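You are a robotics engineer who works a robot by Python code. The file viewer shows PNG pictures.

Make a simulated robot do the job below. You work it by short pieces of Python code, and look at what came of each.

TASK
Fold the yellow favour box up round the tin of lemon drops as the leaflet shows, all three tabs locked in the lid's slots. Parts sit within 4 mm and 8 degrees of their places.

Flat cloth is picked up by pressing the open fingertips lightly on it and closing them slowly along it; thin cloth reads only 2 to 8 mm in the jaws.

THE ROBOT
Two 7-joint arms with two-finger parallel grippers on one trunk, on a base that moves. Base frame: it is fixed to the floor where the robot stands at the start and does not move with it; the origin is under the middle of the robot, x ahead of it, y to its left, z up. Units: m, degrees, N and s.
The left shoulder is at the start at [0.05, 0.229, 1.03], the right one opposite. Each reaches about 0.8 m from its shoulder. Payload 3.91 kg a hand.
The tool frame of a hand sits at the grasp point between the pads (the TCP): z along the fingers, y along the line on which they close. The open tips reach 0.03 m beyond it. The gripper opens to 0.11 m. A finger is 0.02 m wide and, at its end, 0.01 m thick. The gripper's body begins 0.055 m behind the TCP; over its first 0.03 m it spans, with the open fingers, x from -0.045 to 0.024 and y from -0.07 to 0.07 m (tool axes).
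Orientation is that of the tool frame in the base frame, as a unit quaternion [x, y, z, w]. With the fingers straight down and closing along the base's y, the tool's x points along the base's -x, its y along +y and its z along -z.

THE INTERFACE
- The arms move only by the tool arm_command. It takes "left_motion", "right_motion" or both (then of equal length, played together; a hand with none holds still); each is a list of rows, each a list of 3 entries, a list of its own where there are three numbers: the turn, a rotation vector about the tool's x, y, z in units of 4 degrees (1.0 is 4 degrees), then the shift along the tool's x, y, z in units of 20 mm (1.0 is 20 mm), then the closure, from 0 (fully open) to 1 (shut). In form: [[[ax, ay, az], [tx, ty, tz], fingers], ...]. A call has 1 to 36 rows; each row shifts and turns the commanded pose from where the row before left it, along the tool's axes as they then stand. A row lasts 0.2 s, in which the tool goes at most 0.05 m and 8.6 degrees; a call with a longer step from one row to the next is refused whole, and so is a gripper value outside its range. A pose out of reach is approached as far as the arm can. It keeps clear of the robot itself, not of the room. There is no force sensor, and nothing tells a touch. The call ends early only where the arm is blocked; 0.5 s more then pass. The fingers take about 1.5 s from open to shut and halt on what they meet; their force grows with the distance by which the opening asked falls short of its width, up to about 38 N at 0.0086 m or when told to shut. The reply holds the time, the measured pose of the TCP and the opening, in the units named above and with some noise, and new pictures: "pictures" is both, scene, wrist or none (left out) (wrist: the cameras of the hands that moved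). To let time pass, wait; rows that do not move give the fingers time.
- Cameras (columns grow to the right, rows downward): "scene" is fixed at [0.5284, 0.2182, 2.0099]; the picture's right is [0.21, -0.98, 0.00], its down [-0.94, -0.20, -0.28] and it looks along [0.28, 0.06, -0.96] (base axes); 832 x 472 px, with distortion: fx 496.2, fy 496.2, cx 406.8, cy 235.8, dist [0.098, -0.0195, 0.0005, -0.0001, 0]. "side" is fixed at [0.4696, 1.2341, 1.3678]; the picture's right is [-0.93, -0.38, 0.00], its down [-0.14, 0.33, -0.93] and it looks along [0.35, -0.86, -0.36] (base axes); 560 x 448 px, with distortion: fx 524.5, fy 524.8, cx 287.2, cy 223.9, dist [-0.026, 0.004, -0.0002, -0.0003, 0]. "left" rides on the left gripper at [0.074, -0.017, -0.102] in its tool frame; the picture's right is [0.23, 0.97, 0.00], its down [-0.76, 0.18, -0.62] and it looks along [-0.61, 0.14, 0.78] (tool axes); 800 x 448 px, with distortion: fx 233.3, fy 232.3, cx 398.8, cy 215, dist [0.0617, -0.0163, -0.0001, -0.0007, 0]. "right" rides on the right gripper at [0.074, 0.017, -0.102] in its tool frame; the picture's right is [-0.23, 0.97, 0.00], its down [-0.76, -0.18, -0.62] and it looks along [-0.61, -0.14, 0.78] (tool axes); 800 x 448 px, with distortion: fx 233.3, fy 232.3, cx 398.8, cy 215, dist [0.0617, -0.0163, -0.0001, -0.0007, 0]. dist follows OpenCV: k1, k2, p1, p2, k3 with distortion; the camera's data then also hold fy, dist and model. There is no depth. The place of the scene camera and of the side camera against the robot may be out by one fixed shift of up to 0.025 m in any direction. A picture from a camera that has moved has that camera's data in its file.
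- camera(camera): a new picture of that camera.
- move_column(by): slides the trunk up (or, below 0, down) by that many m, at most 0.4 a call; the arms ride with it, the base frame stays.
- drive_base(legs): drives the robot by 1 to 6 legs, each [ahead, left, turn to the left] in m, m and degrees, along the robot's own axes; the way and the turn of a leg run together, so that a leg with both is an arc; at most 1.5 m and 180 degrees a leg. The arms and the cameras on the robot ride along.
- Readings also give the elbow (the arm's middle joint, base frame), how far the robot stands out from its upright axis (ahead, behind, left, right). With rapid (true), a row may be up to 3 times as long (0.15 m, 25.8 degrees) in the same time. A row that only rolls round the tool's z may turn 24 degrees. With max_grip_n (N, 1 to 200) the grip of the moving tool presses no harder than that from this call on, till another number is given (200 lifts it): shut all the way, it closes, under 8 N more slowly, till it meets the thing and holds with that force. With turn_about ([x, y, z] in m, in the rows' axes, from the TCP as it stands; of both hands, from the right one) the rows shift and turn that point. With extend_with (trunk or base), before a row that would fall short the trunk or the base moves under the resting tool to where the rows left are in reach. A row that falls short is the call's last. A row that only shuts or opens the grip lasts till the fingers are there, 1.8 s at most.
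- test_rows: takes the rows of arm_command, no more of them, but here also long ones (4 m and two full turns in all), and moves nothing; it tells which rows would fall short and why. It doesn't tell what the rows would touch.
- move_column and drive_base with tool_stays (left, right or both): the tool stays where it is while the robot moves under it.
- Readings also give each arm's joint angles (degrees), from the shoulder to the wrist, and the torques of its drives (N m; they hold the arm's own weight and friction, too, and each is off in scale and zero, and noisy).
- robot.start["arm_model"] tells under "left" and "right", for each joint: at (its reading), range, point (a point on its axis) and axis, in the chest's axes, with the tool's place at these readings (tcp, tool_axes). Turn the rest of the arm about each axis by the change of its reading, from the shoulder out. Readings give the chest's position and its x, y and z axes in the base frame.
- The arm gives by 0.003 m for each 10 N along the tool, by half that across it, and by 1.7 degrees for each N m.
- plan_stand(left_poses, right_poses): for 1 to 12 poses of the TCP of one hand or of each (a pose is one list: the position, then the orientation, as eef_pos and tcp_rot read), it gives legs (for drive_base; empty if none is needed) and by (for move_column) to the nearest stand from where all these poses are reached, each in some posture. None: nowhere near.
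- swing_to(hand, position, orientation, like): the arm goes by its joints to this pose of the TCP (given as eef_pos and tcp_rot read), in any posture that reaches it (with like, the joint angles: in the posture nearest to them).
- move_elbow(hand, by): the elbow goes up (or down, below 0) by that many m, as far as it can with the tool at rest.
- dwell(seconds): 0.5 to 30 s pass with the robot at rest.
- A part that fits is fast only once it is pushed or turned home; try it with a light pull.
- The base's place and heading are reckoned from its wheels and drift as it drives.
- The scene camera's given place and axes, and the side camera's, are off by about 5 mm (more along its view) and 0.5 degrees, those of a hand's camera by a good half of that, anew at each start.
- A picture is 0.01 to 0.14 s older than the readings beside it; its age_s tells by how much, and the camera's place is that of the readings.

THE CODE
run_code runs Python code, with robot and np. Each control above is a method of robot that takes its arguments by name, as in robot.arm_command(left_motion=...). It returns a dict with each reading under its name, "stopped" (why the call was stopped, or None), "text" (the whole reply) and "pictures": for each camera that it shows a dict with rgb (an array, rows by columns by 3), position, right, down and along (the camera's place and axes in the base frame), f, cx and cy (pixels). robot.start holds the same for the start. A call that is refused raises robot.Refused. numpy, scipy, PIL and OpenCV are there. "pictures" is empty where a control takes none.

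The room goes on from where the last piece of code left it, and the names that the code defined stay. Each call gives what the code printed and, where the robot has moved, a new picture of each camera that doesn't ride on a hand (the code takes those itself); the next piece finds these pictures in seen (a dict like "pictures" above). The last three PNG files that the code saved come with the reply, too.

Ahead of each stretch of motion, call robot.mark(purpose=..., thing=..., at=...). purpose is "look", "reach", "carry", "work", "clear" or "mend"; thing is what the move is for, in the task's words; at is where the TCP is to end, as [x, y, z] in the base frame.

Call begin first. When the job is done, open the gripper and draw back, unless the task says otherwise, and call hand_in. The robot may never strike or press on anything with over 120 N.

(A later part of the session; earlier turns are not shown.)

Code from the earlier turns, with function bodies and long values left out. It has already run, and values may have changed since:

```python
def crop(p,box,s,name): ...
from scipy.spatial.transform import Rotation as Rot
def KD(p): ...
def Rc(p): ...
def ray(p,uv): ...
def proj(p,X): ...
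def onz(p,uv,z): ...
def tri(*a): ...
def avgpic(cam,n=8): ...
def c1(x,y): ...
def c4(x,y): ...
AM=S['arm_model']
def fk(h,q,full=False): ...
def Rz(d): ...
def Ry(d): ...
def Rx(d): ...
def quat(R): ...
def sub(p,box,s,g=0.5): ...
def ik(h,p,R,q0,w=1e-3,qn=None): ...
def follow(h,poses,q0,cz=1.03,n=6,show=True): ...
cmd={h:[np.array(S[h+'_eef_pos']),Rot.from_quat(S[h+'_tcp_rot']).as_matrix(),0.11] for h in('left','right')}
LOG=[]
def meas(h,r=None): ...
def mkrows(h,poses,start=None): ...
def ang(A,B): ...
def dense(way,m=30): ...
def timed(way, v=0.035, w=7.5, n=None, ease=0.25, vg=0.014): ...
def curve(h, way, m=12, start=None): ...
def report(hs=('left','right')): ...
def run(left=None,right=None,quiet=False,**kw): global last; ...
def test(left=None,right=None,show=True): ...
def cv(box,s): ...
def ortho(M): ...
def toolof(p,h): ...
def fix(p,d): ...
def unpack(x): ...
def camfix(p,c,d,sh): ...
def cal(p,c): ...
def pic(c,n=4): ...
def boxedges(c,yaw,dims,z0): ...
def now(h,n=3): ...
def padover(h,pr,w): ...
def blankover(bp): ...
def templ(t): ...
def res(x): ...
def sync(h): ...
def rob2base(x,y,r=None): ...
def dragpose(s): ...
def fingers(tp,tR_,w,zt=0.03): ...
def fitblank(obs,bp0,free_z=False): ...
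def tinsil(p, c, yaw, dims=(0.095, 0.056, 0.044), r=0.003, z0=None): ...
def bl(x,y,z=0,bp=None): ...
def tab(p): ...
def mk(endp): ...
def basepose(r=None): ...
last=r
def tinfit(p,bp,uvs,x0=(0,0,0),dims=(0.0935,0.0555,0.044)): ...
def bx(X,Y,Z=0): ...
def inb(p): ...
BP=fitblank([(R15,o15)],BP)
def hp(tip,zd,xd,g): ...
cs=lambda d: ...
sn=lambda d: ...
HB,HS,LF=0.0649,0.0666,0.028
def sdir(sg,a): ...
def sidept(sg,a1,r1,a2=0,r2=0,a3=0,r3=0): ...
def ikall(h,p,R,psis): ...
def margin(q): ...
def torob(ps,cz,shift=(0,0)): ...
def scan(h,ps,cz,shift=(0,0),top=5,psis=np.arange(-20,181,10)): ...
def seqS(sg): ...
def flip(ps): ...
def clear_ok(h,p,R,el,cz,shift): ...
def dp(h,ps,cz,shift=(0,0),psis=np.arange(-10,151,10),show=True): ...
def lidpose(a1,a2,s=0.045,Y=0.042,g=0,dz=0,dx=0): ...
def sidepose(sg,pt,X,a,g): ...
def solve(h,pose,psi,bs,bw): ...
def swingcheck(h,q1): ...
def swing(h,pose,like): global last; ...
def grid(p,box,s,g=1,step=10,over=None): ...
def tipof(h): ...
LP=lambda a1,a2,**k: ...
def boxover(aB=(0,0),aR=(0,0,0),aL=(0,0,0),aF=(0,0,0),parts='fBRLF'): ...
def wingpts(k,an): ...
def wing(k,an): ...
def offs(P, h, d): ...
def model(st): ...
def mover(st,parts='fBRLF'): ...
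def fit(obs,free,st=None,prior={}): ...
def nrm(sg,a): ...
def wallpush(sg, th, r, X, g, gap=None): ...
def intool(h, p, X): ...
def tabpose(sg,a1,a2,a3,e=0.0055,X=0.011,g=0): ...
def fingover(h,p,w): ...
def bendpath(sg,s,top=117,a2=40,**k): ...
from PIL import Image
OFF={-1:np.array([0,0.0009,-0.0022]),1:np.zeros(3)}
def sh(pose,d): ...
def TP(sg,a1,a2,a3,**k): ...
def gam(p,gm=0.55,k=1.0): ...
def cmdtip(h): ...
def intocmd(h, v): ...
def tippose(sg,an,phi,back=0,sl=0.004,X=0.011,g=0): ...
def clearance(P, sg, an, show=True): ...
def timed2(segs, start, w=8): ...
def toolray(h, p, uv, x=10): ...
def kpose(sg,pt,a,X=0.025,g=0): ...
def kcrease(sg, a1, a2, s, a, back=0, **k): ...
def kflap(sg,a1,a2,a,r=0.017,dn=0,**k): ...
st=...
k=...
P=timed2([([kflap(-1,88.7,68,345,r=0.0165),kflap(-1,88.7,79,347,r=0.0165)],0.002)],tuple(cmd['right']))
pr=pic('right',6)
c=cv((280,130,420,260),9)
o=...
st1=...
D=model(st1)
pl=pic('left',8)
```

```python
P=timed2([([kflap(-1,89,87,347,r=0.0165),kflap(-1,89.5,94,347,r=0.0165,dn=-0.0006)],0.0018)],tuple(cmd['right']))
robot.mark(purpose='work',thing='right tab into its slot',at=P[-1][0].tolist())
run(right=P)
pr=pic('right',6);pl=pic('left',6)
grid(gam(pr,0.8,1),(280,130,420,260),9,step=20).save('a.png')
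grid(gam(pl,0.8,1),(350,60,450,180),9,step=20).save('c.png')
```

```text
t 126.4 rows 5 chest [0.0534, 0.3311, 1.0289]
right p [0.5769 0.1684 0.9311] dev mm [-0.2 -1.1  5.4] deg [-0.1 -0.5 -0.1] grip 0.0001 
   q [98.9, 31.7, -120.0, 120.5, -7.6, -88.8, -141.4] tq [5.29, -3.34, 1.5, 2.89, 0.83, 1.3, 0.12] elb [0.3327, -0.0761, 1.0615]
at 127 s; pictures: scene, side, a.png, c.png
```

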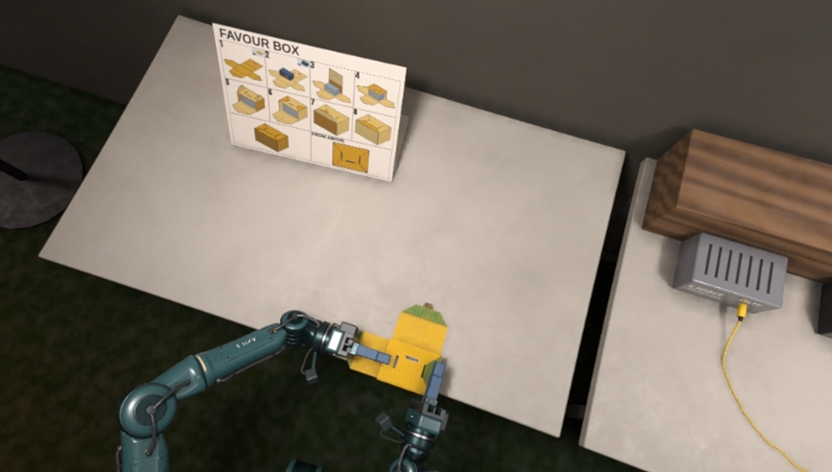

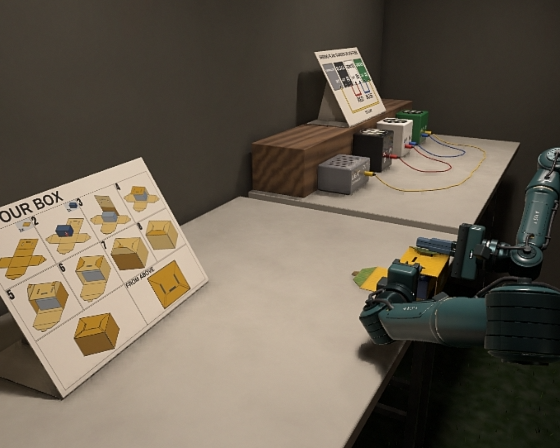

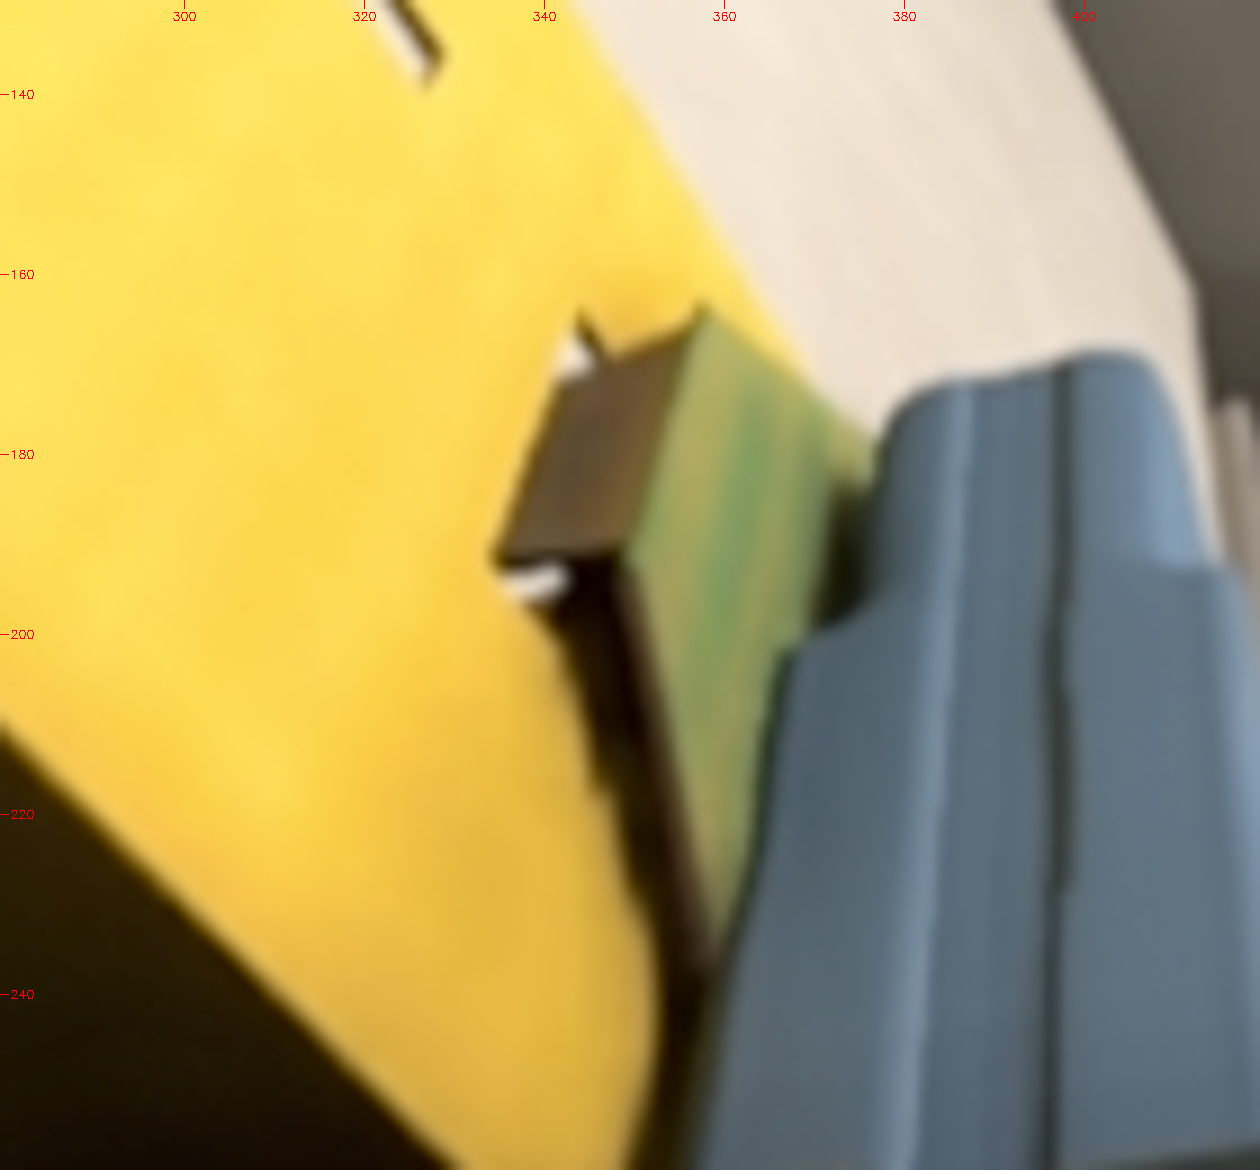

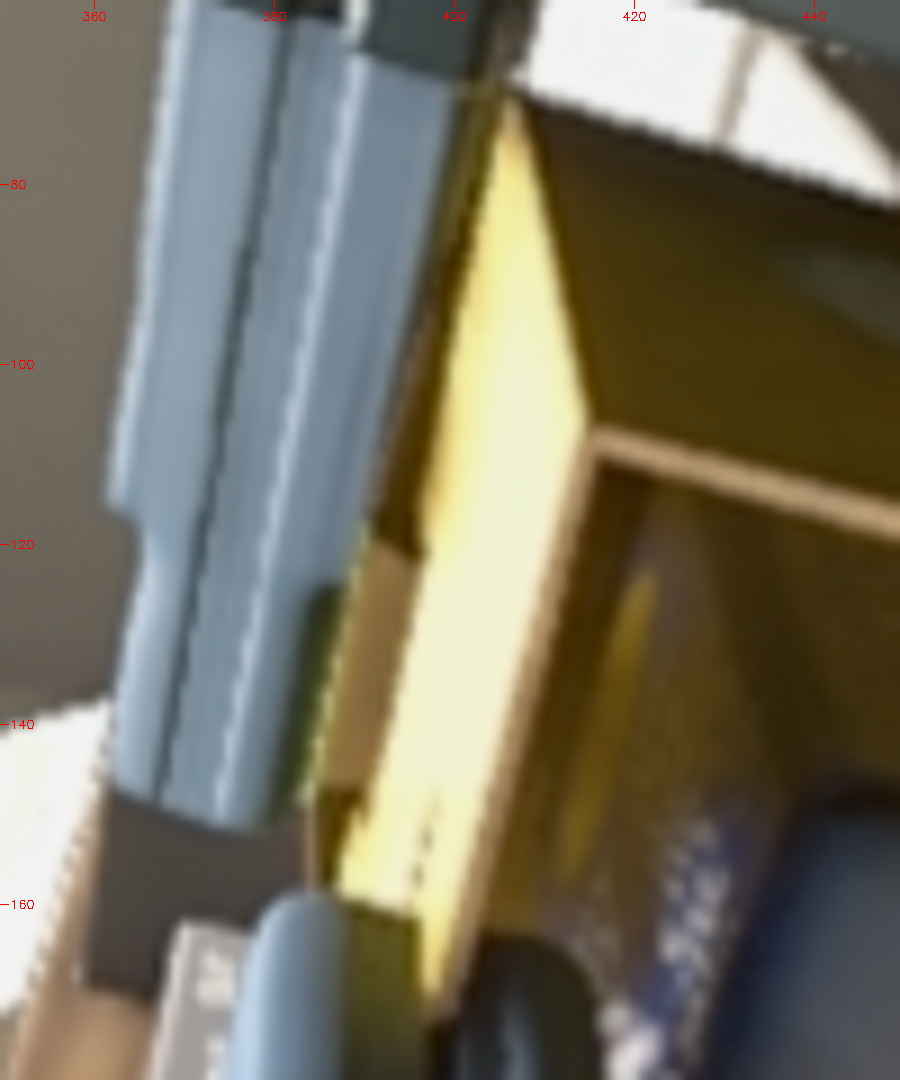

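```python
q=np.array(last['right_joint angles']);p,R,Pj=fk('right',q,True)
def jac(h,q):
    p,R=fk(h,q);J=np.zeros((6,7))
    for i in range(7):
        d=np.zeros(7);d[i]=0.05;p2,R2=fk(h,q+d);J[:3,i]=R.T@(p2-p)/np.radians(0.05);J[3:,i]=Rot.from_matrix(R.T@R2).as_rotvec()/np.radians(0.05)
    return J
J=jac('right',q);print('wrist in tool',((Pj[5]-p)@R).round(3))
tq=[np.array(r['right_joint torques']) for r in LOG[-3:]]
for d in (tq[1]-tq[0],tq[2]-tq[0],tq[2]-tq[1]):
    W=np.array([.3,.3,.5,.5,2,2,3]);w=np.linalg.lstsq(J.T*W[:,None],-d*W,rcond=None)[0];print('F on hand (tool)',w[:3].round(1),'M',w[3:].round(2),'res',(J.T@w+d).round(2),' z of contact',round(-w[3]/w[1]*1000),'x',round(w[5]/w[1]*1000))
print([ (r['t'],r['left_joint torques']) for r in LOG[-3:]])
```

```text
wrist in tool [-0.    0.   -0.19]
F on hand (tool) [-1.6  4.5 -1.2] M [0.54 0.07 0.01] res [-0.21  0.1   0.08 -0.   -0.    0.   -0.  ]  z of contact -119 x 2
F on hand (tool) [-4.  14.9 -1.3] M [ 0.9   0.35 -0.13] res [-0.53  0.26  0.22 -0.   -0.01  0.   -0.01]  z of contact -60 x -8
F on hand (tool) [-2.5 10.4 -0.1] M [ 0.36  0.28 -0.13] res [-0.33  0.16  0.13 -0.   -0.    0.   -0.  ]  z of contact -35 x -13
[(123.9, [12.19, -0.16, 4.82, -1.5, 0.08, 0.17, -0.12]), (125.2, [12.15, 0.24, 4.58, -1.14, 0.1, 0.17, -0.11]), (126.4, [12.17, -0.48, 5.03, -1.2, 0.14, 0.37, -0.09])]
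at 127 s; pictures: none, as the robot has not moved
```

```python
def pitched(pose,pt,deg):
    # turn a pose about the box's Y through pt (box frame); + is fingers down
    Rm=Rz(BP[3]+180)@Ry(deg)@Rz(BP[3]+180).T;c=bx(*pt);return (c+Rm@(pose[0]-c),Rm@pose[1],pose[2])
def kflap2(sg,a1,a2,a,pit,r=0.0165,dn=0,X=0.025):
    pt=sidept(sg,a1,HS,a2,r)-(0.0006+dn)*nrm(sg,a1+a2)+OFF[sg]+[X-0.031,0,0]
    return pitched(kflap(sg,a1,a2,a,r=r,dn=dn,X=X),pt,pit)
way=[kflap2(-1,89.3,84,343,4),kflap2(-1,89.3,84,340,8),kflap2(-1,89.5,93,340,8)]
print(way[-1][1][:,2].round(2))
P=timed2([(way[:2],0.003),(way[2:],0.0012)],tuple(cmd['right']),w=3.5)
test(right=P)
robot.mark(purpose='work',thing='right tab into its slot',at=P[-1][0].tolist())
run(right=P)
pr=pic('right',6);pl=pic('left',6)
grid(gam(pr,0.8,1),(280,130,420,260),9,step=20).save('a.png')
grid(gam(pl,0.8,1),(350,60,450,180),9,step=20).save('c.png')
```

```text
[ 0.99 -0.1  -0.14]
every row is in reach
t 128.0 rows 7 chest [0.0535, 0.3312, 1.0289]
right p [0.5794 0.1658 0.9319] dev mm [ 1.2 -2.4  7.4] deg [-0.3 -0.9 -0.3] grip 0.0001 
   q [99.2, 33.9, -115.1, 121.5, 1.7, -84.5, -139.8] tq [6.68, -2.97, 2.43, 2.94, 0.74, 1.01, 0.11] elb [0.3269, -0.0855, 1.0623]
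at 128 s; pictures: scene, side, a.png, c.png
```

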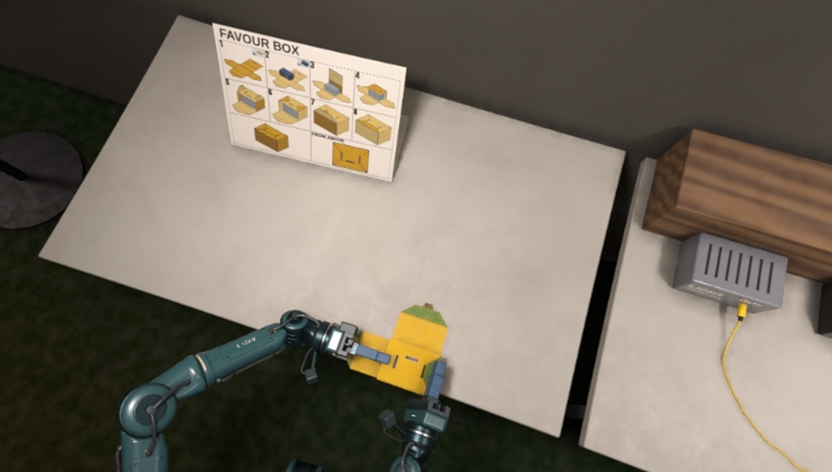

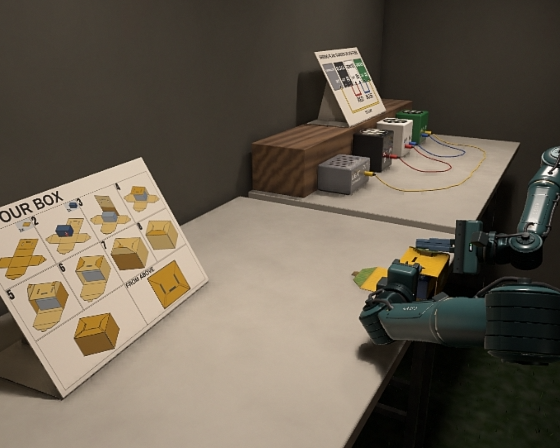

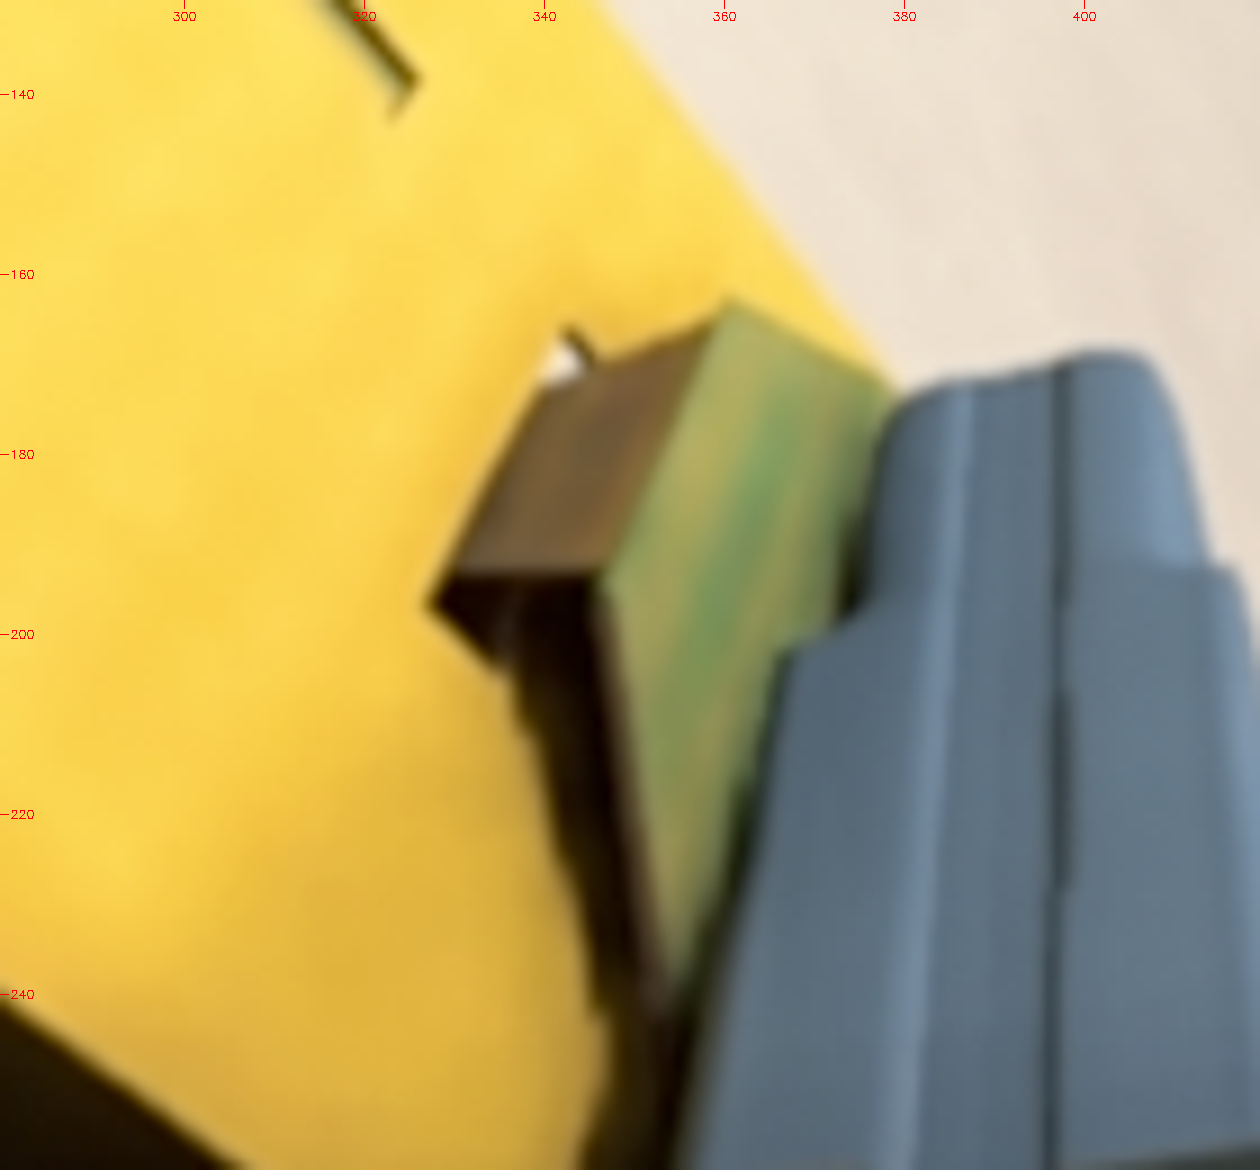

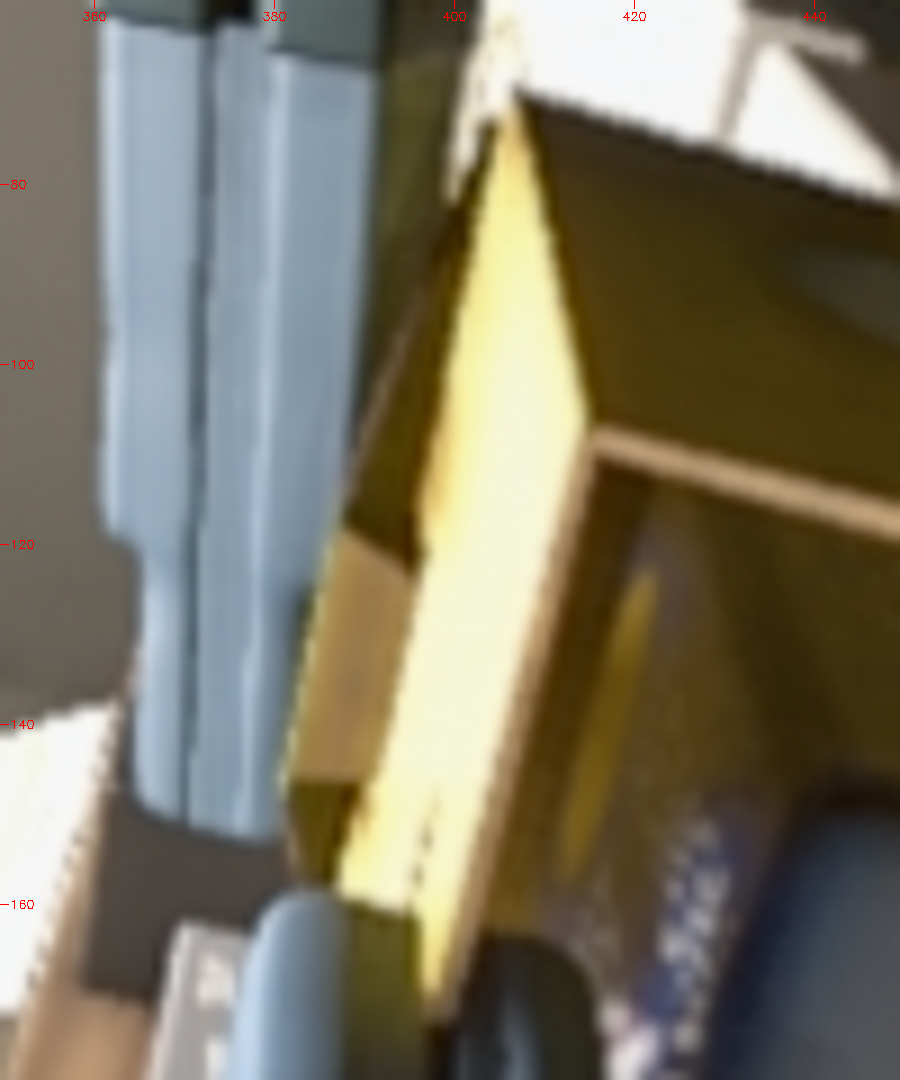

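```python
c=cv((280,130,420,260),9)
o={'Si1r':c(566,322),'Si0r':c(420,605),'So0r':c(498,680),'Sf0r':c(392,122),'Sf1r':c(424,80),'Rf+':c(731,298),'Rf-':c(606,586),'Rb-':c(600,572),'Rb+':c(718,318)}
st1=fit([(pr,o)],['x','y','z','R1','R2','yaw','b1','b2'],dict(st,R2=76),prior={'x':(-1.5,2),'y':(-1.5,2),'z':(-2.2,1),'yaw':(0,1),'R1':(91.4,0.5),'b2':(90.5,1),'b1':(90,1)})
D=model(st1)
for kk in ['Rf+','Rf-','Rr+','Rr-','Rw-','Btr','Ber']: print(kk,intool('right',pr,D[kk]).round(1))
n=np.cross(intool('right',pr,D['Rr+'])-intool('right',pr,D['Rr-']),intool('right',pr,D['Rf-'])-intool('right',pr,D['Rr-']));n/=np.linalg.norm(n);n*=np.sign(n[1]);p0=intool('right',pr,D['Rf-'])
for v in ([10,-13.3,-3],[10,-9,25],[-10,-13.3,-3],[-10,-13.3,-40],[10,-10,28]): print(v,'above flap',round((np.array(v)-p0)@n,1))
q=np.array(last['right_joint angles']);J=jac('right',q)
for ref in (LOG[-4],LOG[-3]):
    d=np.array(last['right_joint torques'])-np.array(ref['right_joint torques'])
    w=np.linalg.lstsq(J.T*W[:,None],-d*W,rcond=None)[0];print('F',w[:3].round(1),'M',w[3:].round(2),' z of contact',round(-w[3]/w[1]*1000))
print(last['text'])
Image.fromarray(gam(pl,0.7,1.1)['rgb']).crop((250,0,600,200)).resize((1400,800),Image.BICUBIC).save('a.png')
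pd=pic('side',8);grid(pd,(380,200,500,300),11,step=20).save('b.png')
```

```text
rms 0.38 x=-1.1±0.8 y=-1.7±0.3 z=-2.6±0.8 R1=91.4±0.3 R2=74.5±1.4 yaw=-0.2±0.5 b1=90.1±0.6 b2=90.8±0.6
Rf+ [ 23.8 -13.8  14.8]
Rf- [ 22.5 -17.2 -13.9]
Rr+ [-2.4 -7.9 42. ]
Rr- [ -6.  -17.6 -39.3]
Rw- [ -6.1 -17.9 -41.8]
Btr [ -6.4 -19.7 -43.4]
Ber [ -3.  -10.6  45.1]
[10, -13.3, -3] above flap 1.3
[10, -9, 25] above flap 2.2
[-10, -13.3, -3] above flap -0.6
[-10, -13.3, -40] above flap 3.9
[10, -10, 28] above flap 0.8
F [-2.8 10.6 -2. ] M [ 0.33  0.32 -0.12]  z of contact -31
F [-1.6  6.3 -0.1] M [-0.16  0.33 -0.12]  z of contact 25
t: 128.0
left_eef_pos: [0.5915, 0.2992, 0.9157]
left_tcp_rot: [-0.034, -0.705, 0.707, 0.038]
left_grip_width: 0.0004
left_joint angles: [98.5, 29.9, -127.0, 76.9, 39.1, 55.9, 143.7]
left_joint torques: [12.54, -0.01, 5.05, -1.29, 0.12, 0.23, -0.09]
left_elbow: [0.417, 0.6661, 1.0566]
right_eef_pos: [0.5794, 0.1658, 0.9319]
right_tcp_rot: [0.636, 0.397, 0.52, 0.41]
right_grip_width: 0.0001
right_joint angles: [99.2, 33.9, -115.1, 121.5, 1.7, -84.5, -139.8]
right_joint torques: [6.68, -2.97, 2.43, 2.94, 0.74, 1.01, 0.11]
right_elbow: [0.3269, -0.0855, 1.0623]
right joints allow a turn about the tool's z of: [320.0, -60.0]
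trunk travel left (down, up): [-0.25, 0.253]
robot x, y, heading: [0.0539, 0.336, -5.9]
stands out: [0.589, 0.295, 0.444, 0.455]
chest position: [0.0535, 0.3312, 1.0289]
chest axes: [[0.9946, -0.104, 0.0011], [0.104, 0.9946, 0.0002], [-0.0011, -0.0001, 1.0]]
at 128 s; pictures: a.png, b.png
```

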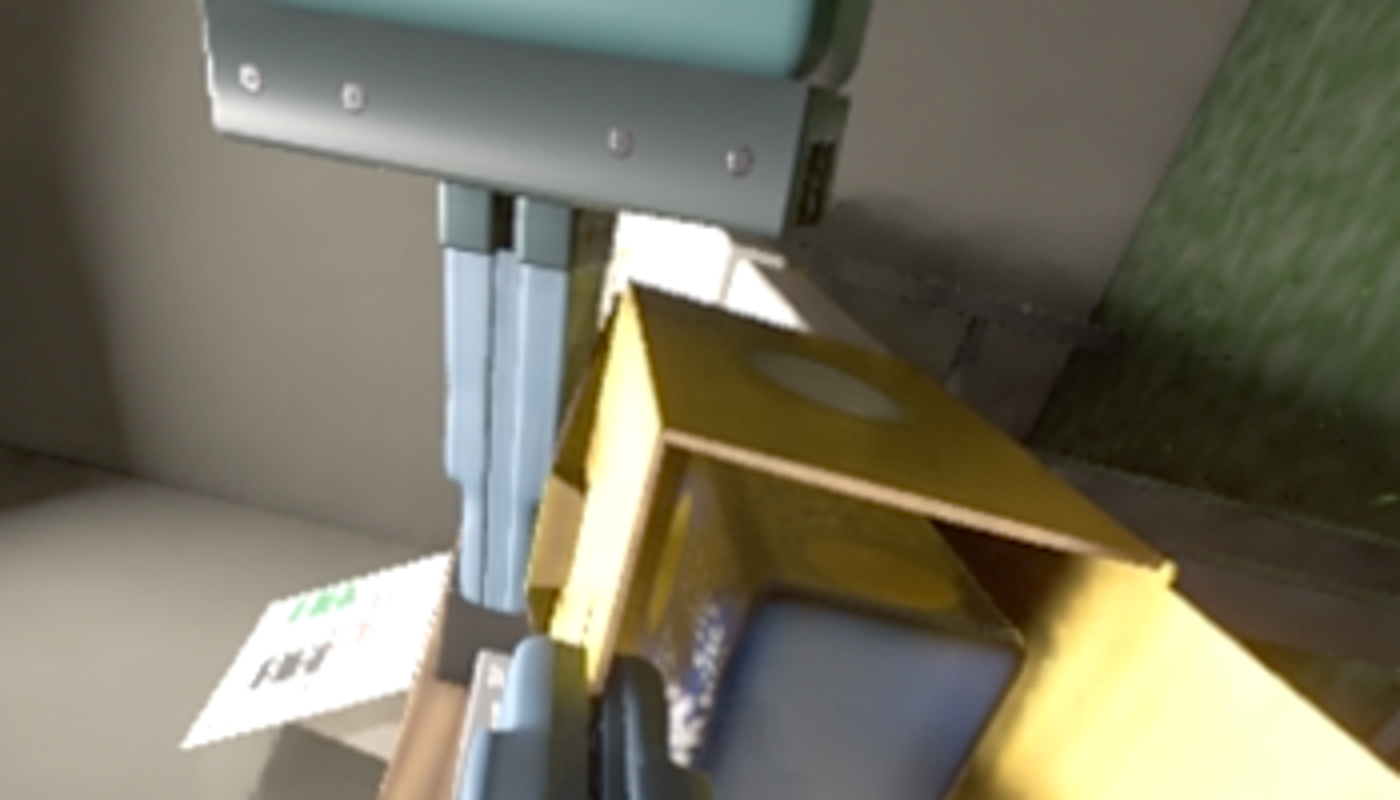

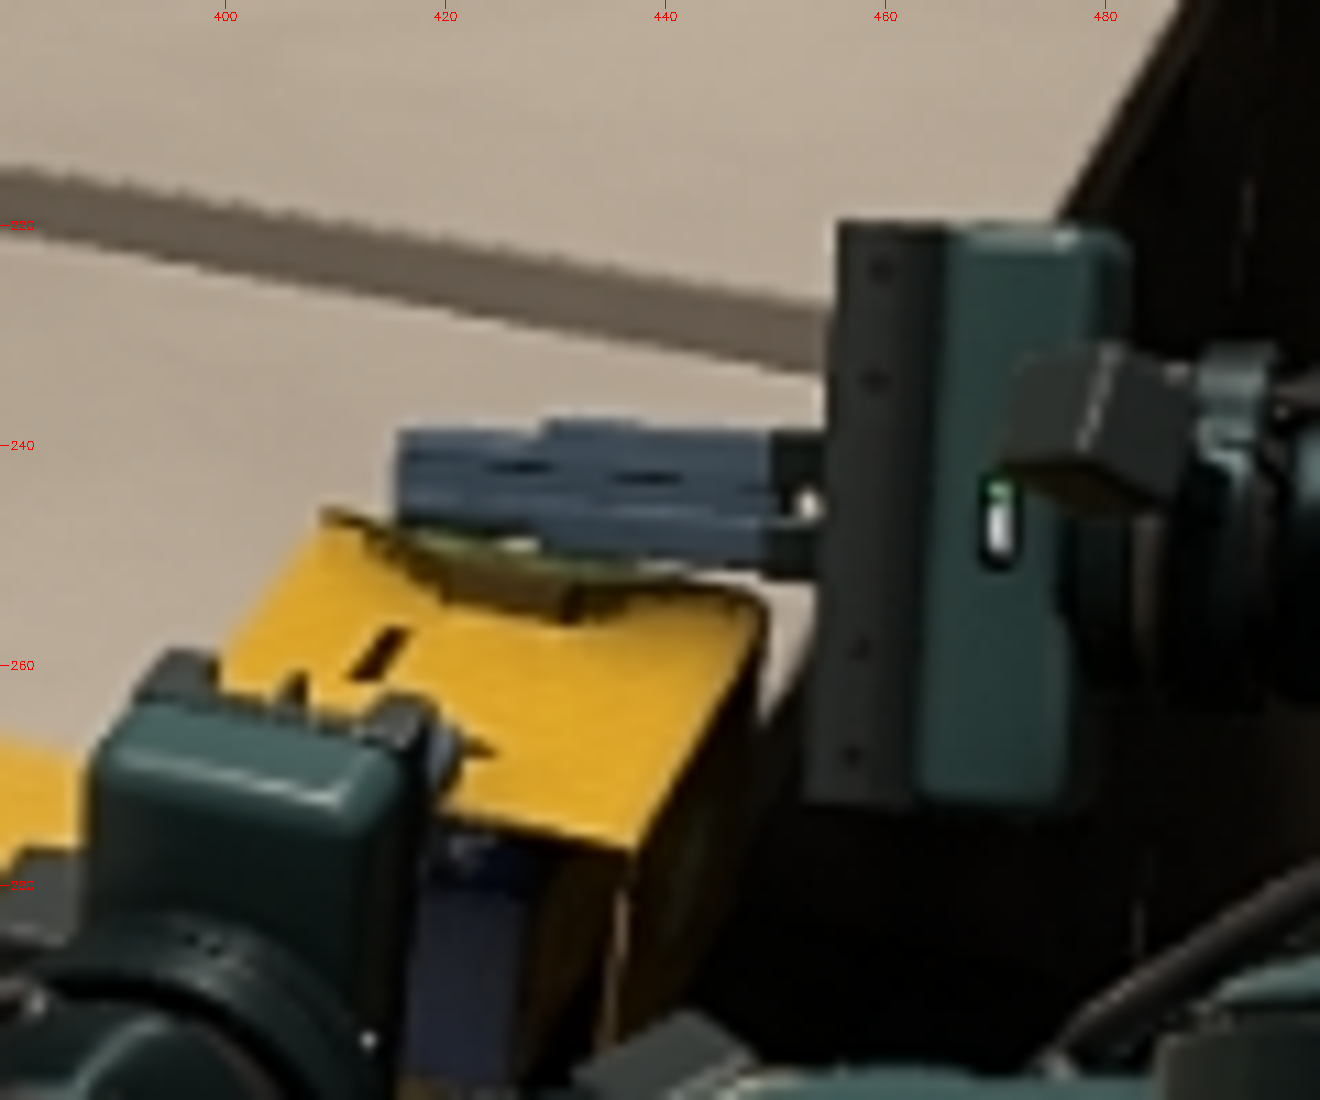

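```python
way=[kflap2(-1,89.5,78,352,7),kflap2(-1,89.5,80,365,6),kflap2(-1,89.5,86,373,6),kflap2(-1,89.8,93,375,6)]
P=timed2([(way[:2],0.004),(way[2:],0.0015)],tuple(cmd['right']),w=7)
test(right=P)
robot.mark(purpose='work',thing='right tab into its slot',at=P[-1][0].tolist())
run(right=P)
pr=pic('right',6);pl=pic('left',6)
grid(gam(pr,0.8,1),(280,130,420,260),9,step=20).save('a.png')
grid(gam(pl,0.8,1),(350,60,450,180),9,step=20).save('c.png')
```

```text
every row is in reach
t 130.2 rows 9 chest [0.0538, 0.3313, 1.0288]
right p [0.5787 0.1756 0.9344] dev mm [-0.6 -0.4  3.8] deg [-0.4 -0.3  0.1] grip 0.0001 
   q [108.1, 27.6, -125.3, 121.0, 4.9, -85.3, -164.8] tq [10.09, 0.02, 3.38, 1.37, 0.06, -0.11, -0.02] elb [0.3349, -0.059, 1.1058]
at 130 s; pictures: scene, side, a.png, c.png
```

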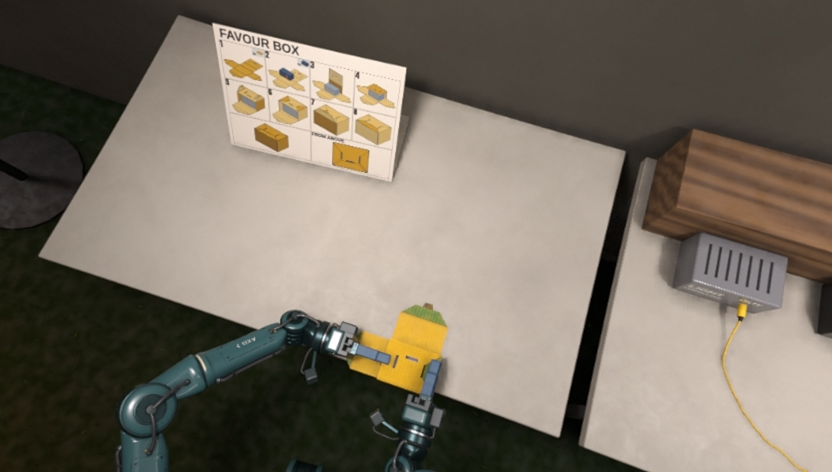

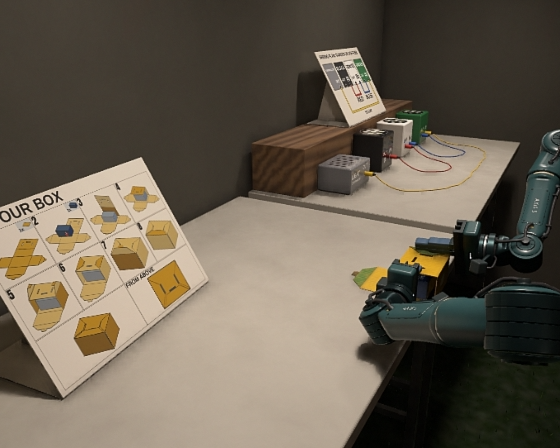

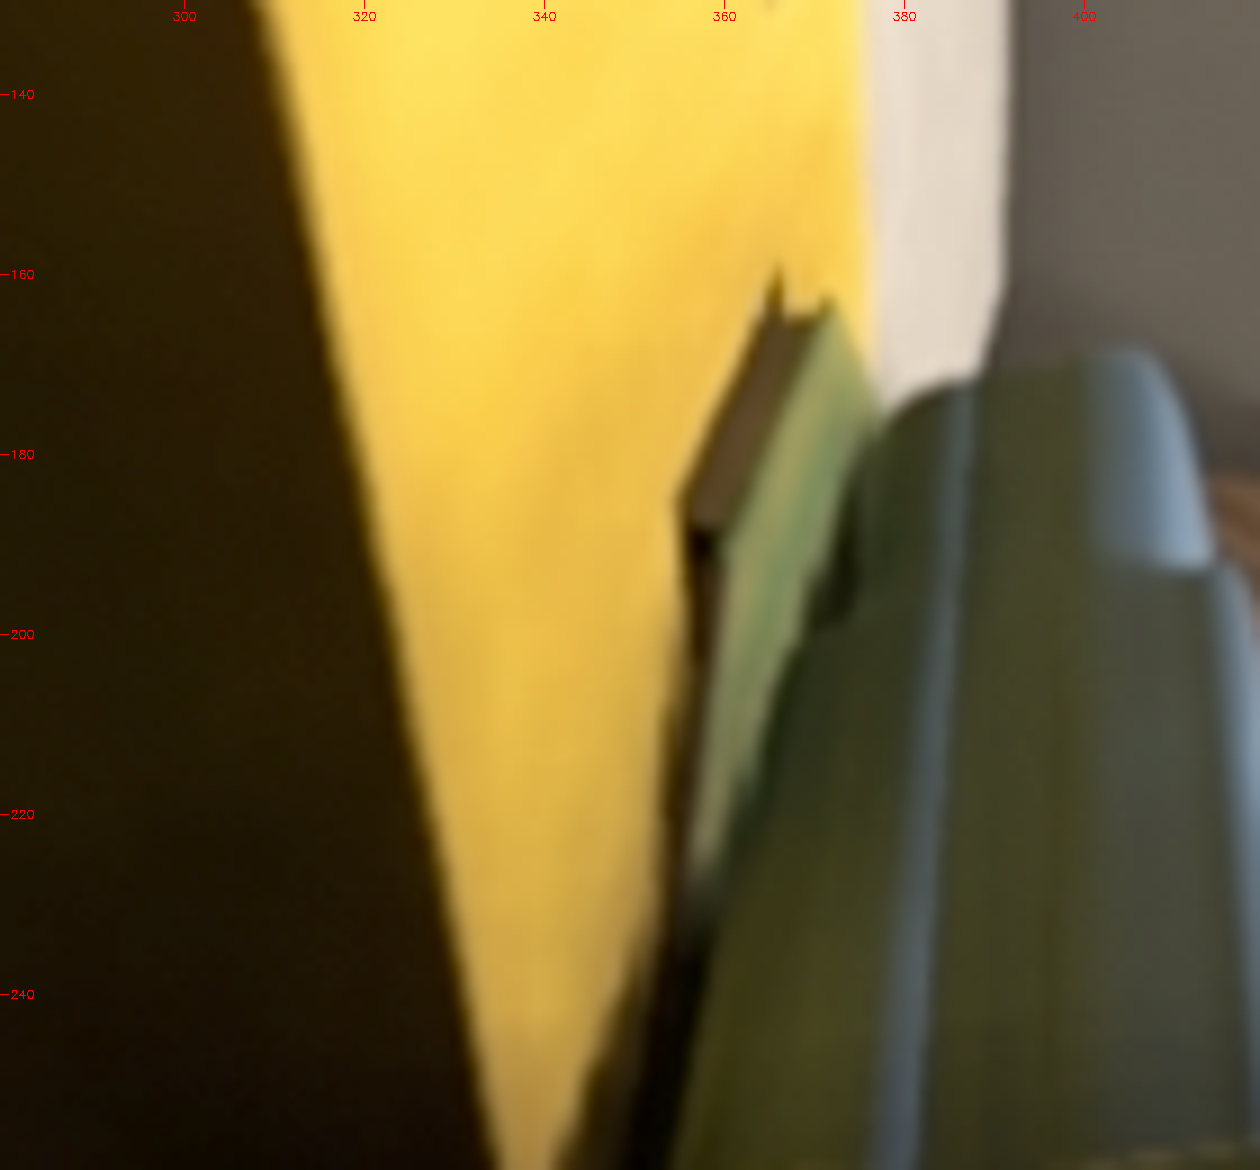

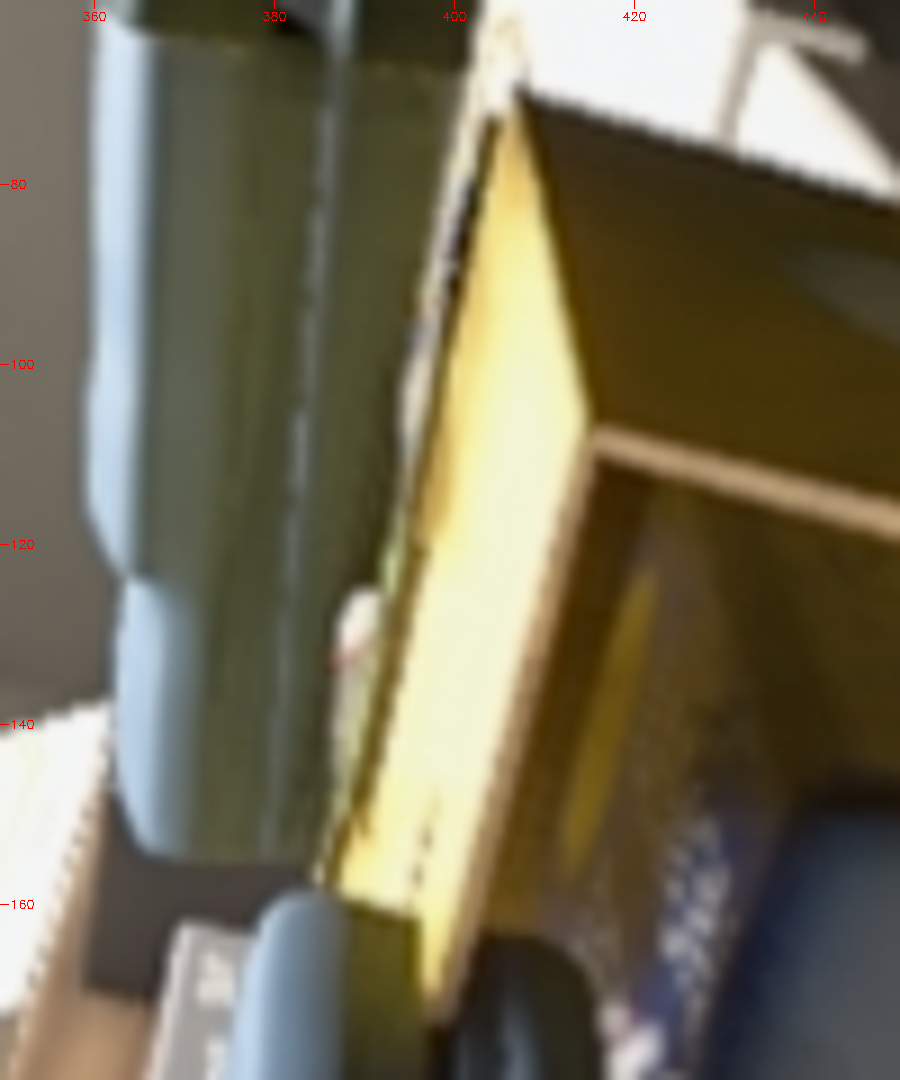

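```python
P=timed2([([kflap2(-1,89.8,93,375,6,dn=-0.0025)],0.0015)],tuple(cmd['right']),w=7)
robot.mark(purpose='work',thing='right tab into its slot',at=P[-1][0].tolist())
run(right=P)
pp=pic('right',4);plp=pic('left',4)
P=timed2([([kflap2(-1,89.8,90,370,5,dn=0.005)],0.003)],tuple(cmd['right']),w=7)
robot.mark(purpose='clear',thing='right flap of the favour box',at=P[-1][0].tolist())
run(right=P)
pr=pic('right',6);pl=pic('left',6)
Image.fromarray(np.hstack([np.array(grid(gam(p,0.8,1),(310,140,400,240),8,step=20)) for p in(pp,pr)])).save('a.png')
Image.fromarray(np.hstack([np.array(grid(gam(p,0.8,1),(360,60,440,180),8,step=20)) for p in(plp,pl)])).save('b.png')
```

```text
t 131.1 rows 4 chest [0.0536, 0.3313, 1.0288]
right p [0.5781 0.176  0.9331] dev mm [-1.2  0.1  5. ] deg [-0.2 -0.4  0.2] grip 0.0001 
   q [107.9, 27.5, -125.4, 120.9, 4.6, -85.4, -164.7] tq [8.47, -0.97, 2.88, 1.21, 0.35, 0.25, 0.05] elb [0.3366, -0.058, 1.106]
t 132.2 rows 5 chest [0.0523, 0.3316, 1.0281]
right p [0.5791 0.1765 0.9363] dev mm [0.2 1.8 0.3] deg [-0.2  0.2  0.2] grip 0.0001 
   q [107.0, 28.7, -123.9, 121.4, 3.6, -85.7, -161.2] tq [13.0, -0.31, 5.32, 0.63, -0.61, -0.66, 0.04] elb [0.3359, -0.0611, 1.0996]
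at 132 s; pictures: scene, side, a.png, b.png
```

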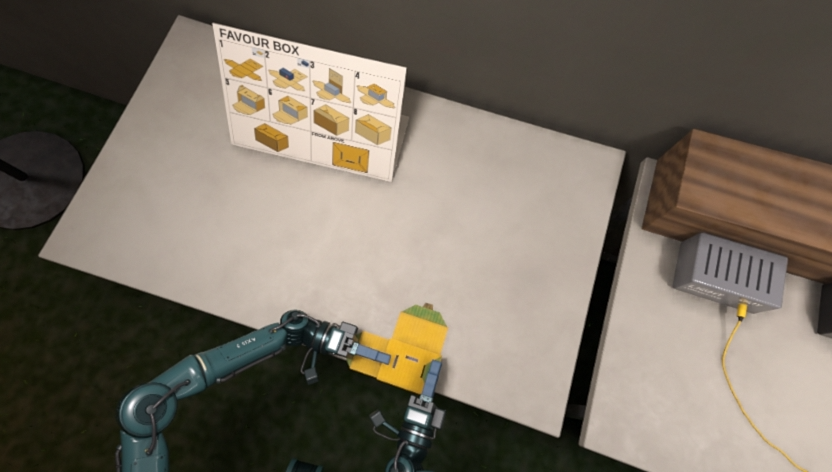

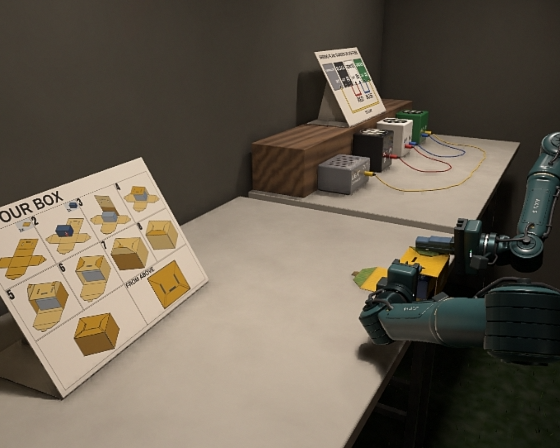

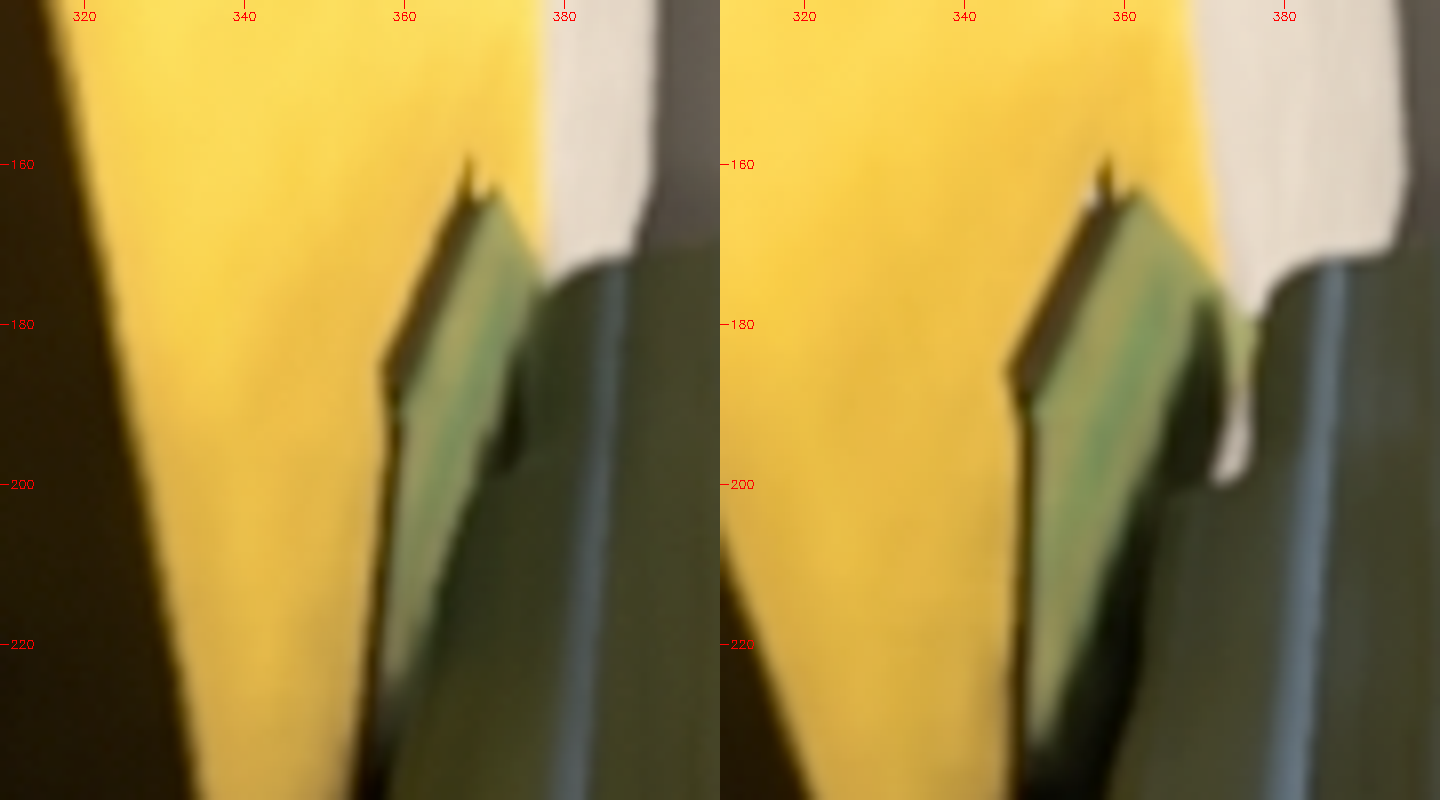

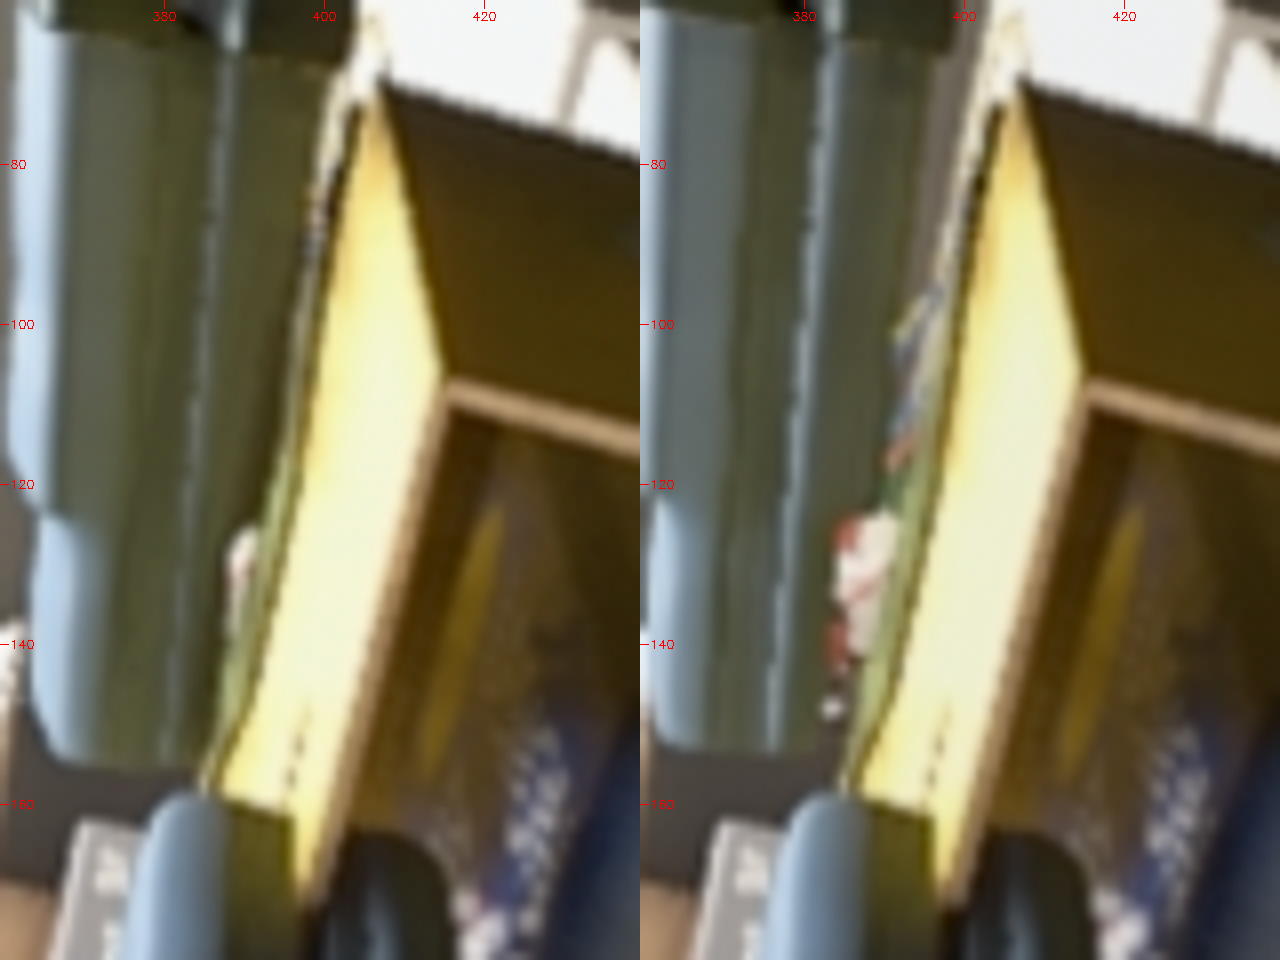

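```python
print(AM['right']['range'],AM['left']['range'])
def hold(yaw,pit,g,c=(0,0),Yt=-0.036,z=0.056,back=0):
    # right hand astride back wall and lid edge; yaw: the box turned by that much about its centre
    Rb=Rz(yaw);zd=Rb@[0,cs(pit),-sn(pit)];tip=Rb@np.array([-0.0012,Yt,z])+[c[0]-0.001,c[1]-0.0015,-0.0024]-back*zd
    return hp(tip,zd,[0,0,1],g)
for pit in (10,20,30,40):
    print('pitch',pit)
    dp('right',[hold(y,pit,0.09,c=(0.015*y/-90,0)) for y in np.linspace(0,-90,10)],1.03)
```

```text
[[-66.0, 170.0], [-23.0, 147.0], [-147.0, 147.0], [2.0, 144.0], [-164.0, 164.0], [-115.0, 115.0], [-172.0, 172.0]] [[-66.0, 170.0], [-23.0, 147.0], [-147.0, 147.0], [2.0, 144.0], [-164.0, 164.0], [-115.0, 115.0], [-172.0, 172.0]]
pitch 10
    m 7 (0, 0) psi [130, 110, 110] [108, 36, -140, 77, -147, -62, 59] [104, 52, -125, 125, -27, -33, -60] [99, 20, -117, 123, 9, -97, -64]
pitch 20
    m 3 (0, 0) psi [130, 110, 110] [113, 35, -140, 79, -157, -57, 67] [110, 51, -124, 125, 2, -28, -81] [104, 22, -113, 123, 23, -90, -67]
pitch 30
    m 14 (0, 1) psi [90, 90, 110] [88, 45, -90, 80, -36, 59, -72] [88, 54, -90, 123, -133, 40, 49] [107, 23, -110, 121, -143, 84, 108]
pitch 40
    m 22 (0, 1) psi [90, 90, 90] [92, 42, -90, 81, -46, 63, -62] [92, 50, -89, 118, -117, 49, 40] [92, 26, -89, 117, -138, 91, 89]
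at 132 s; pictures: none, as the robot has not moved
```

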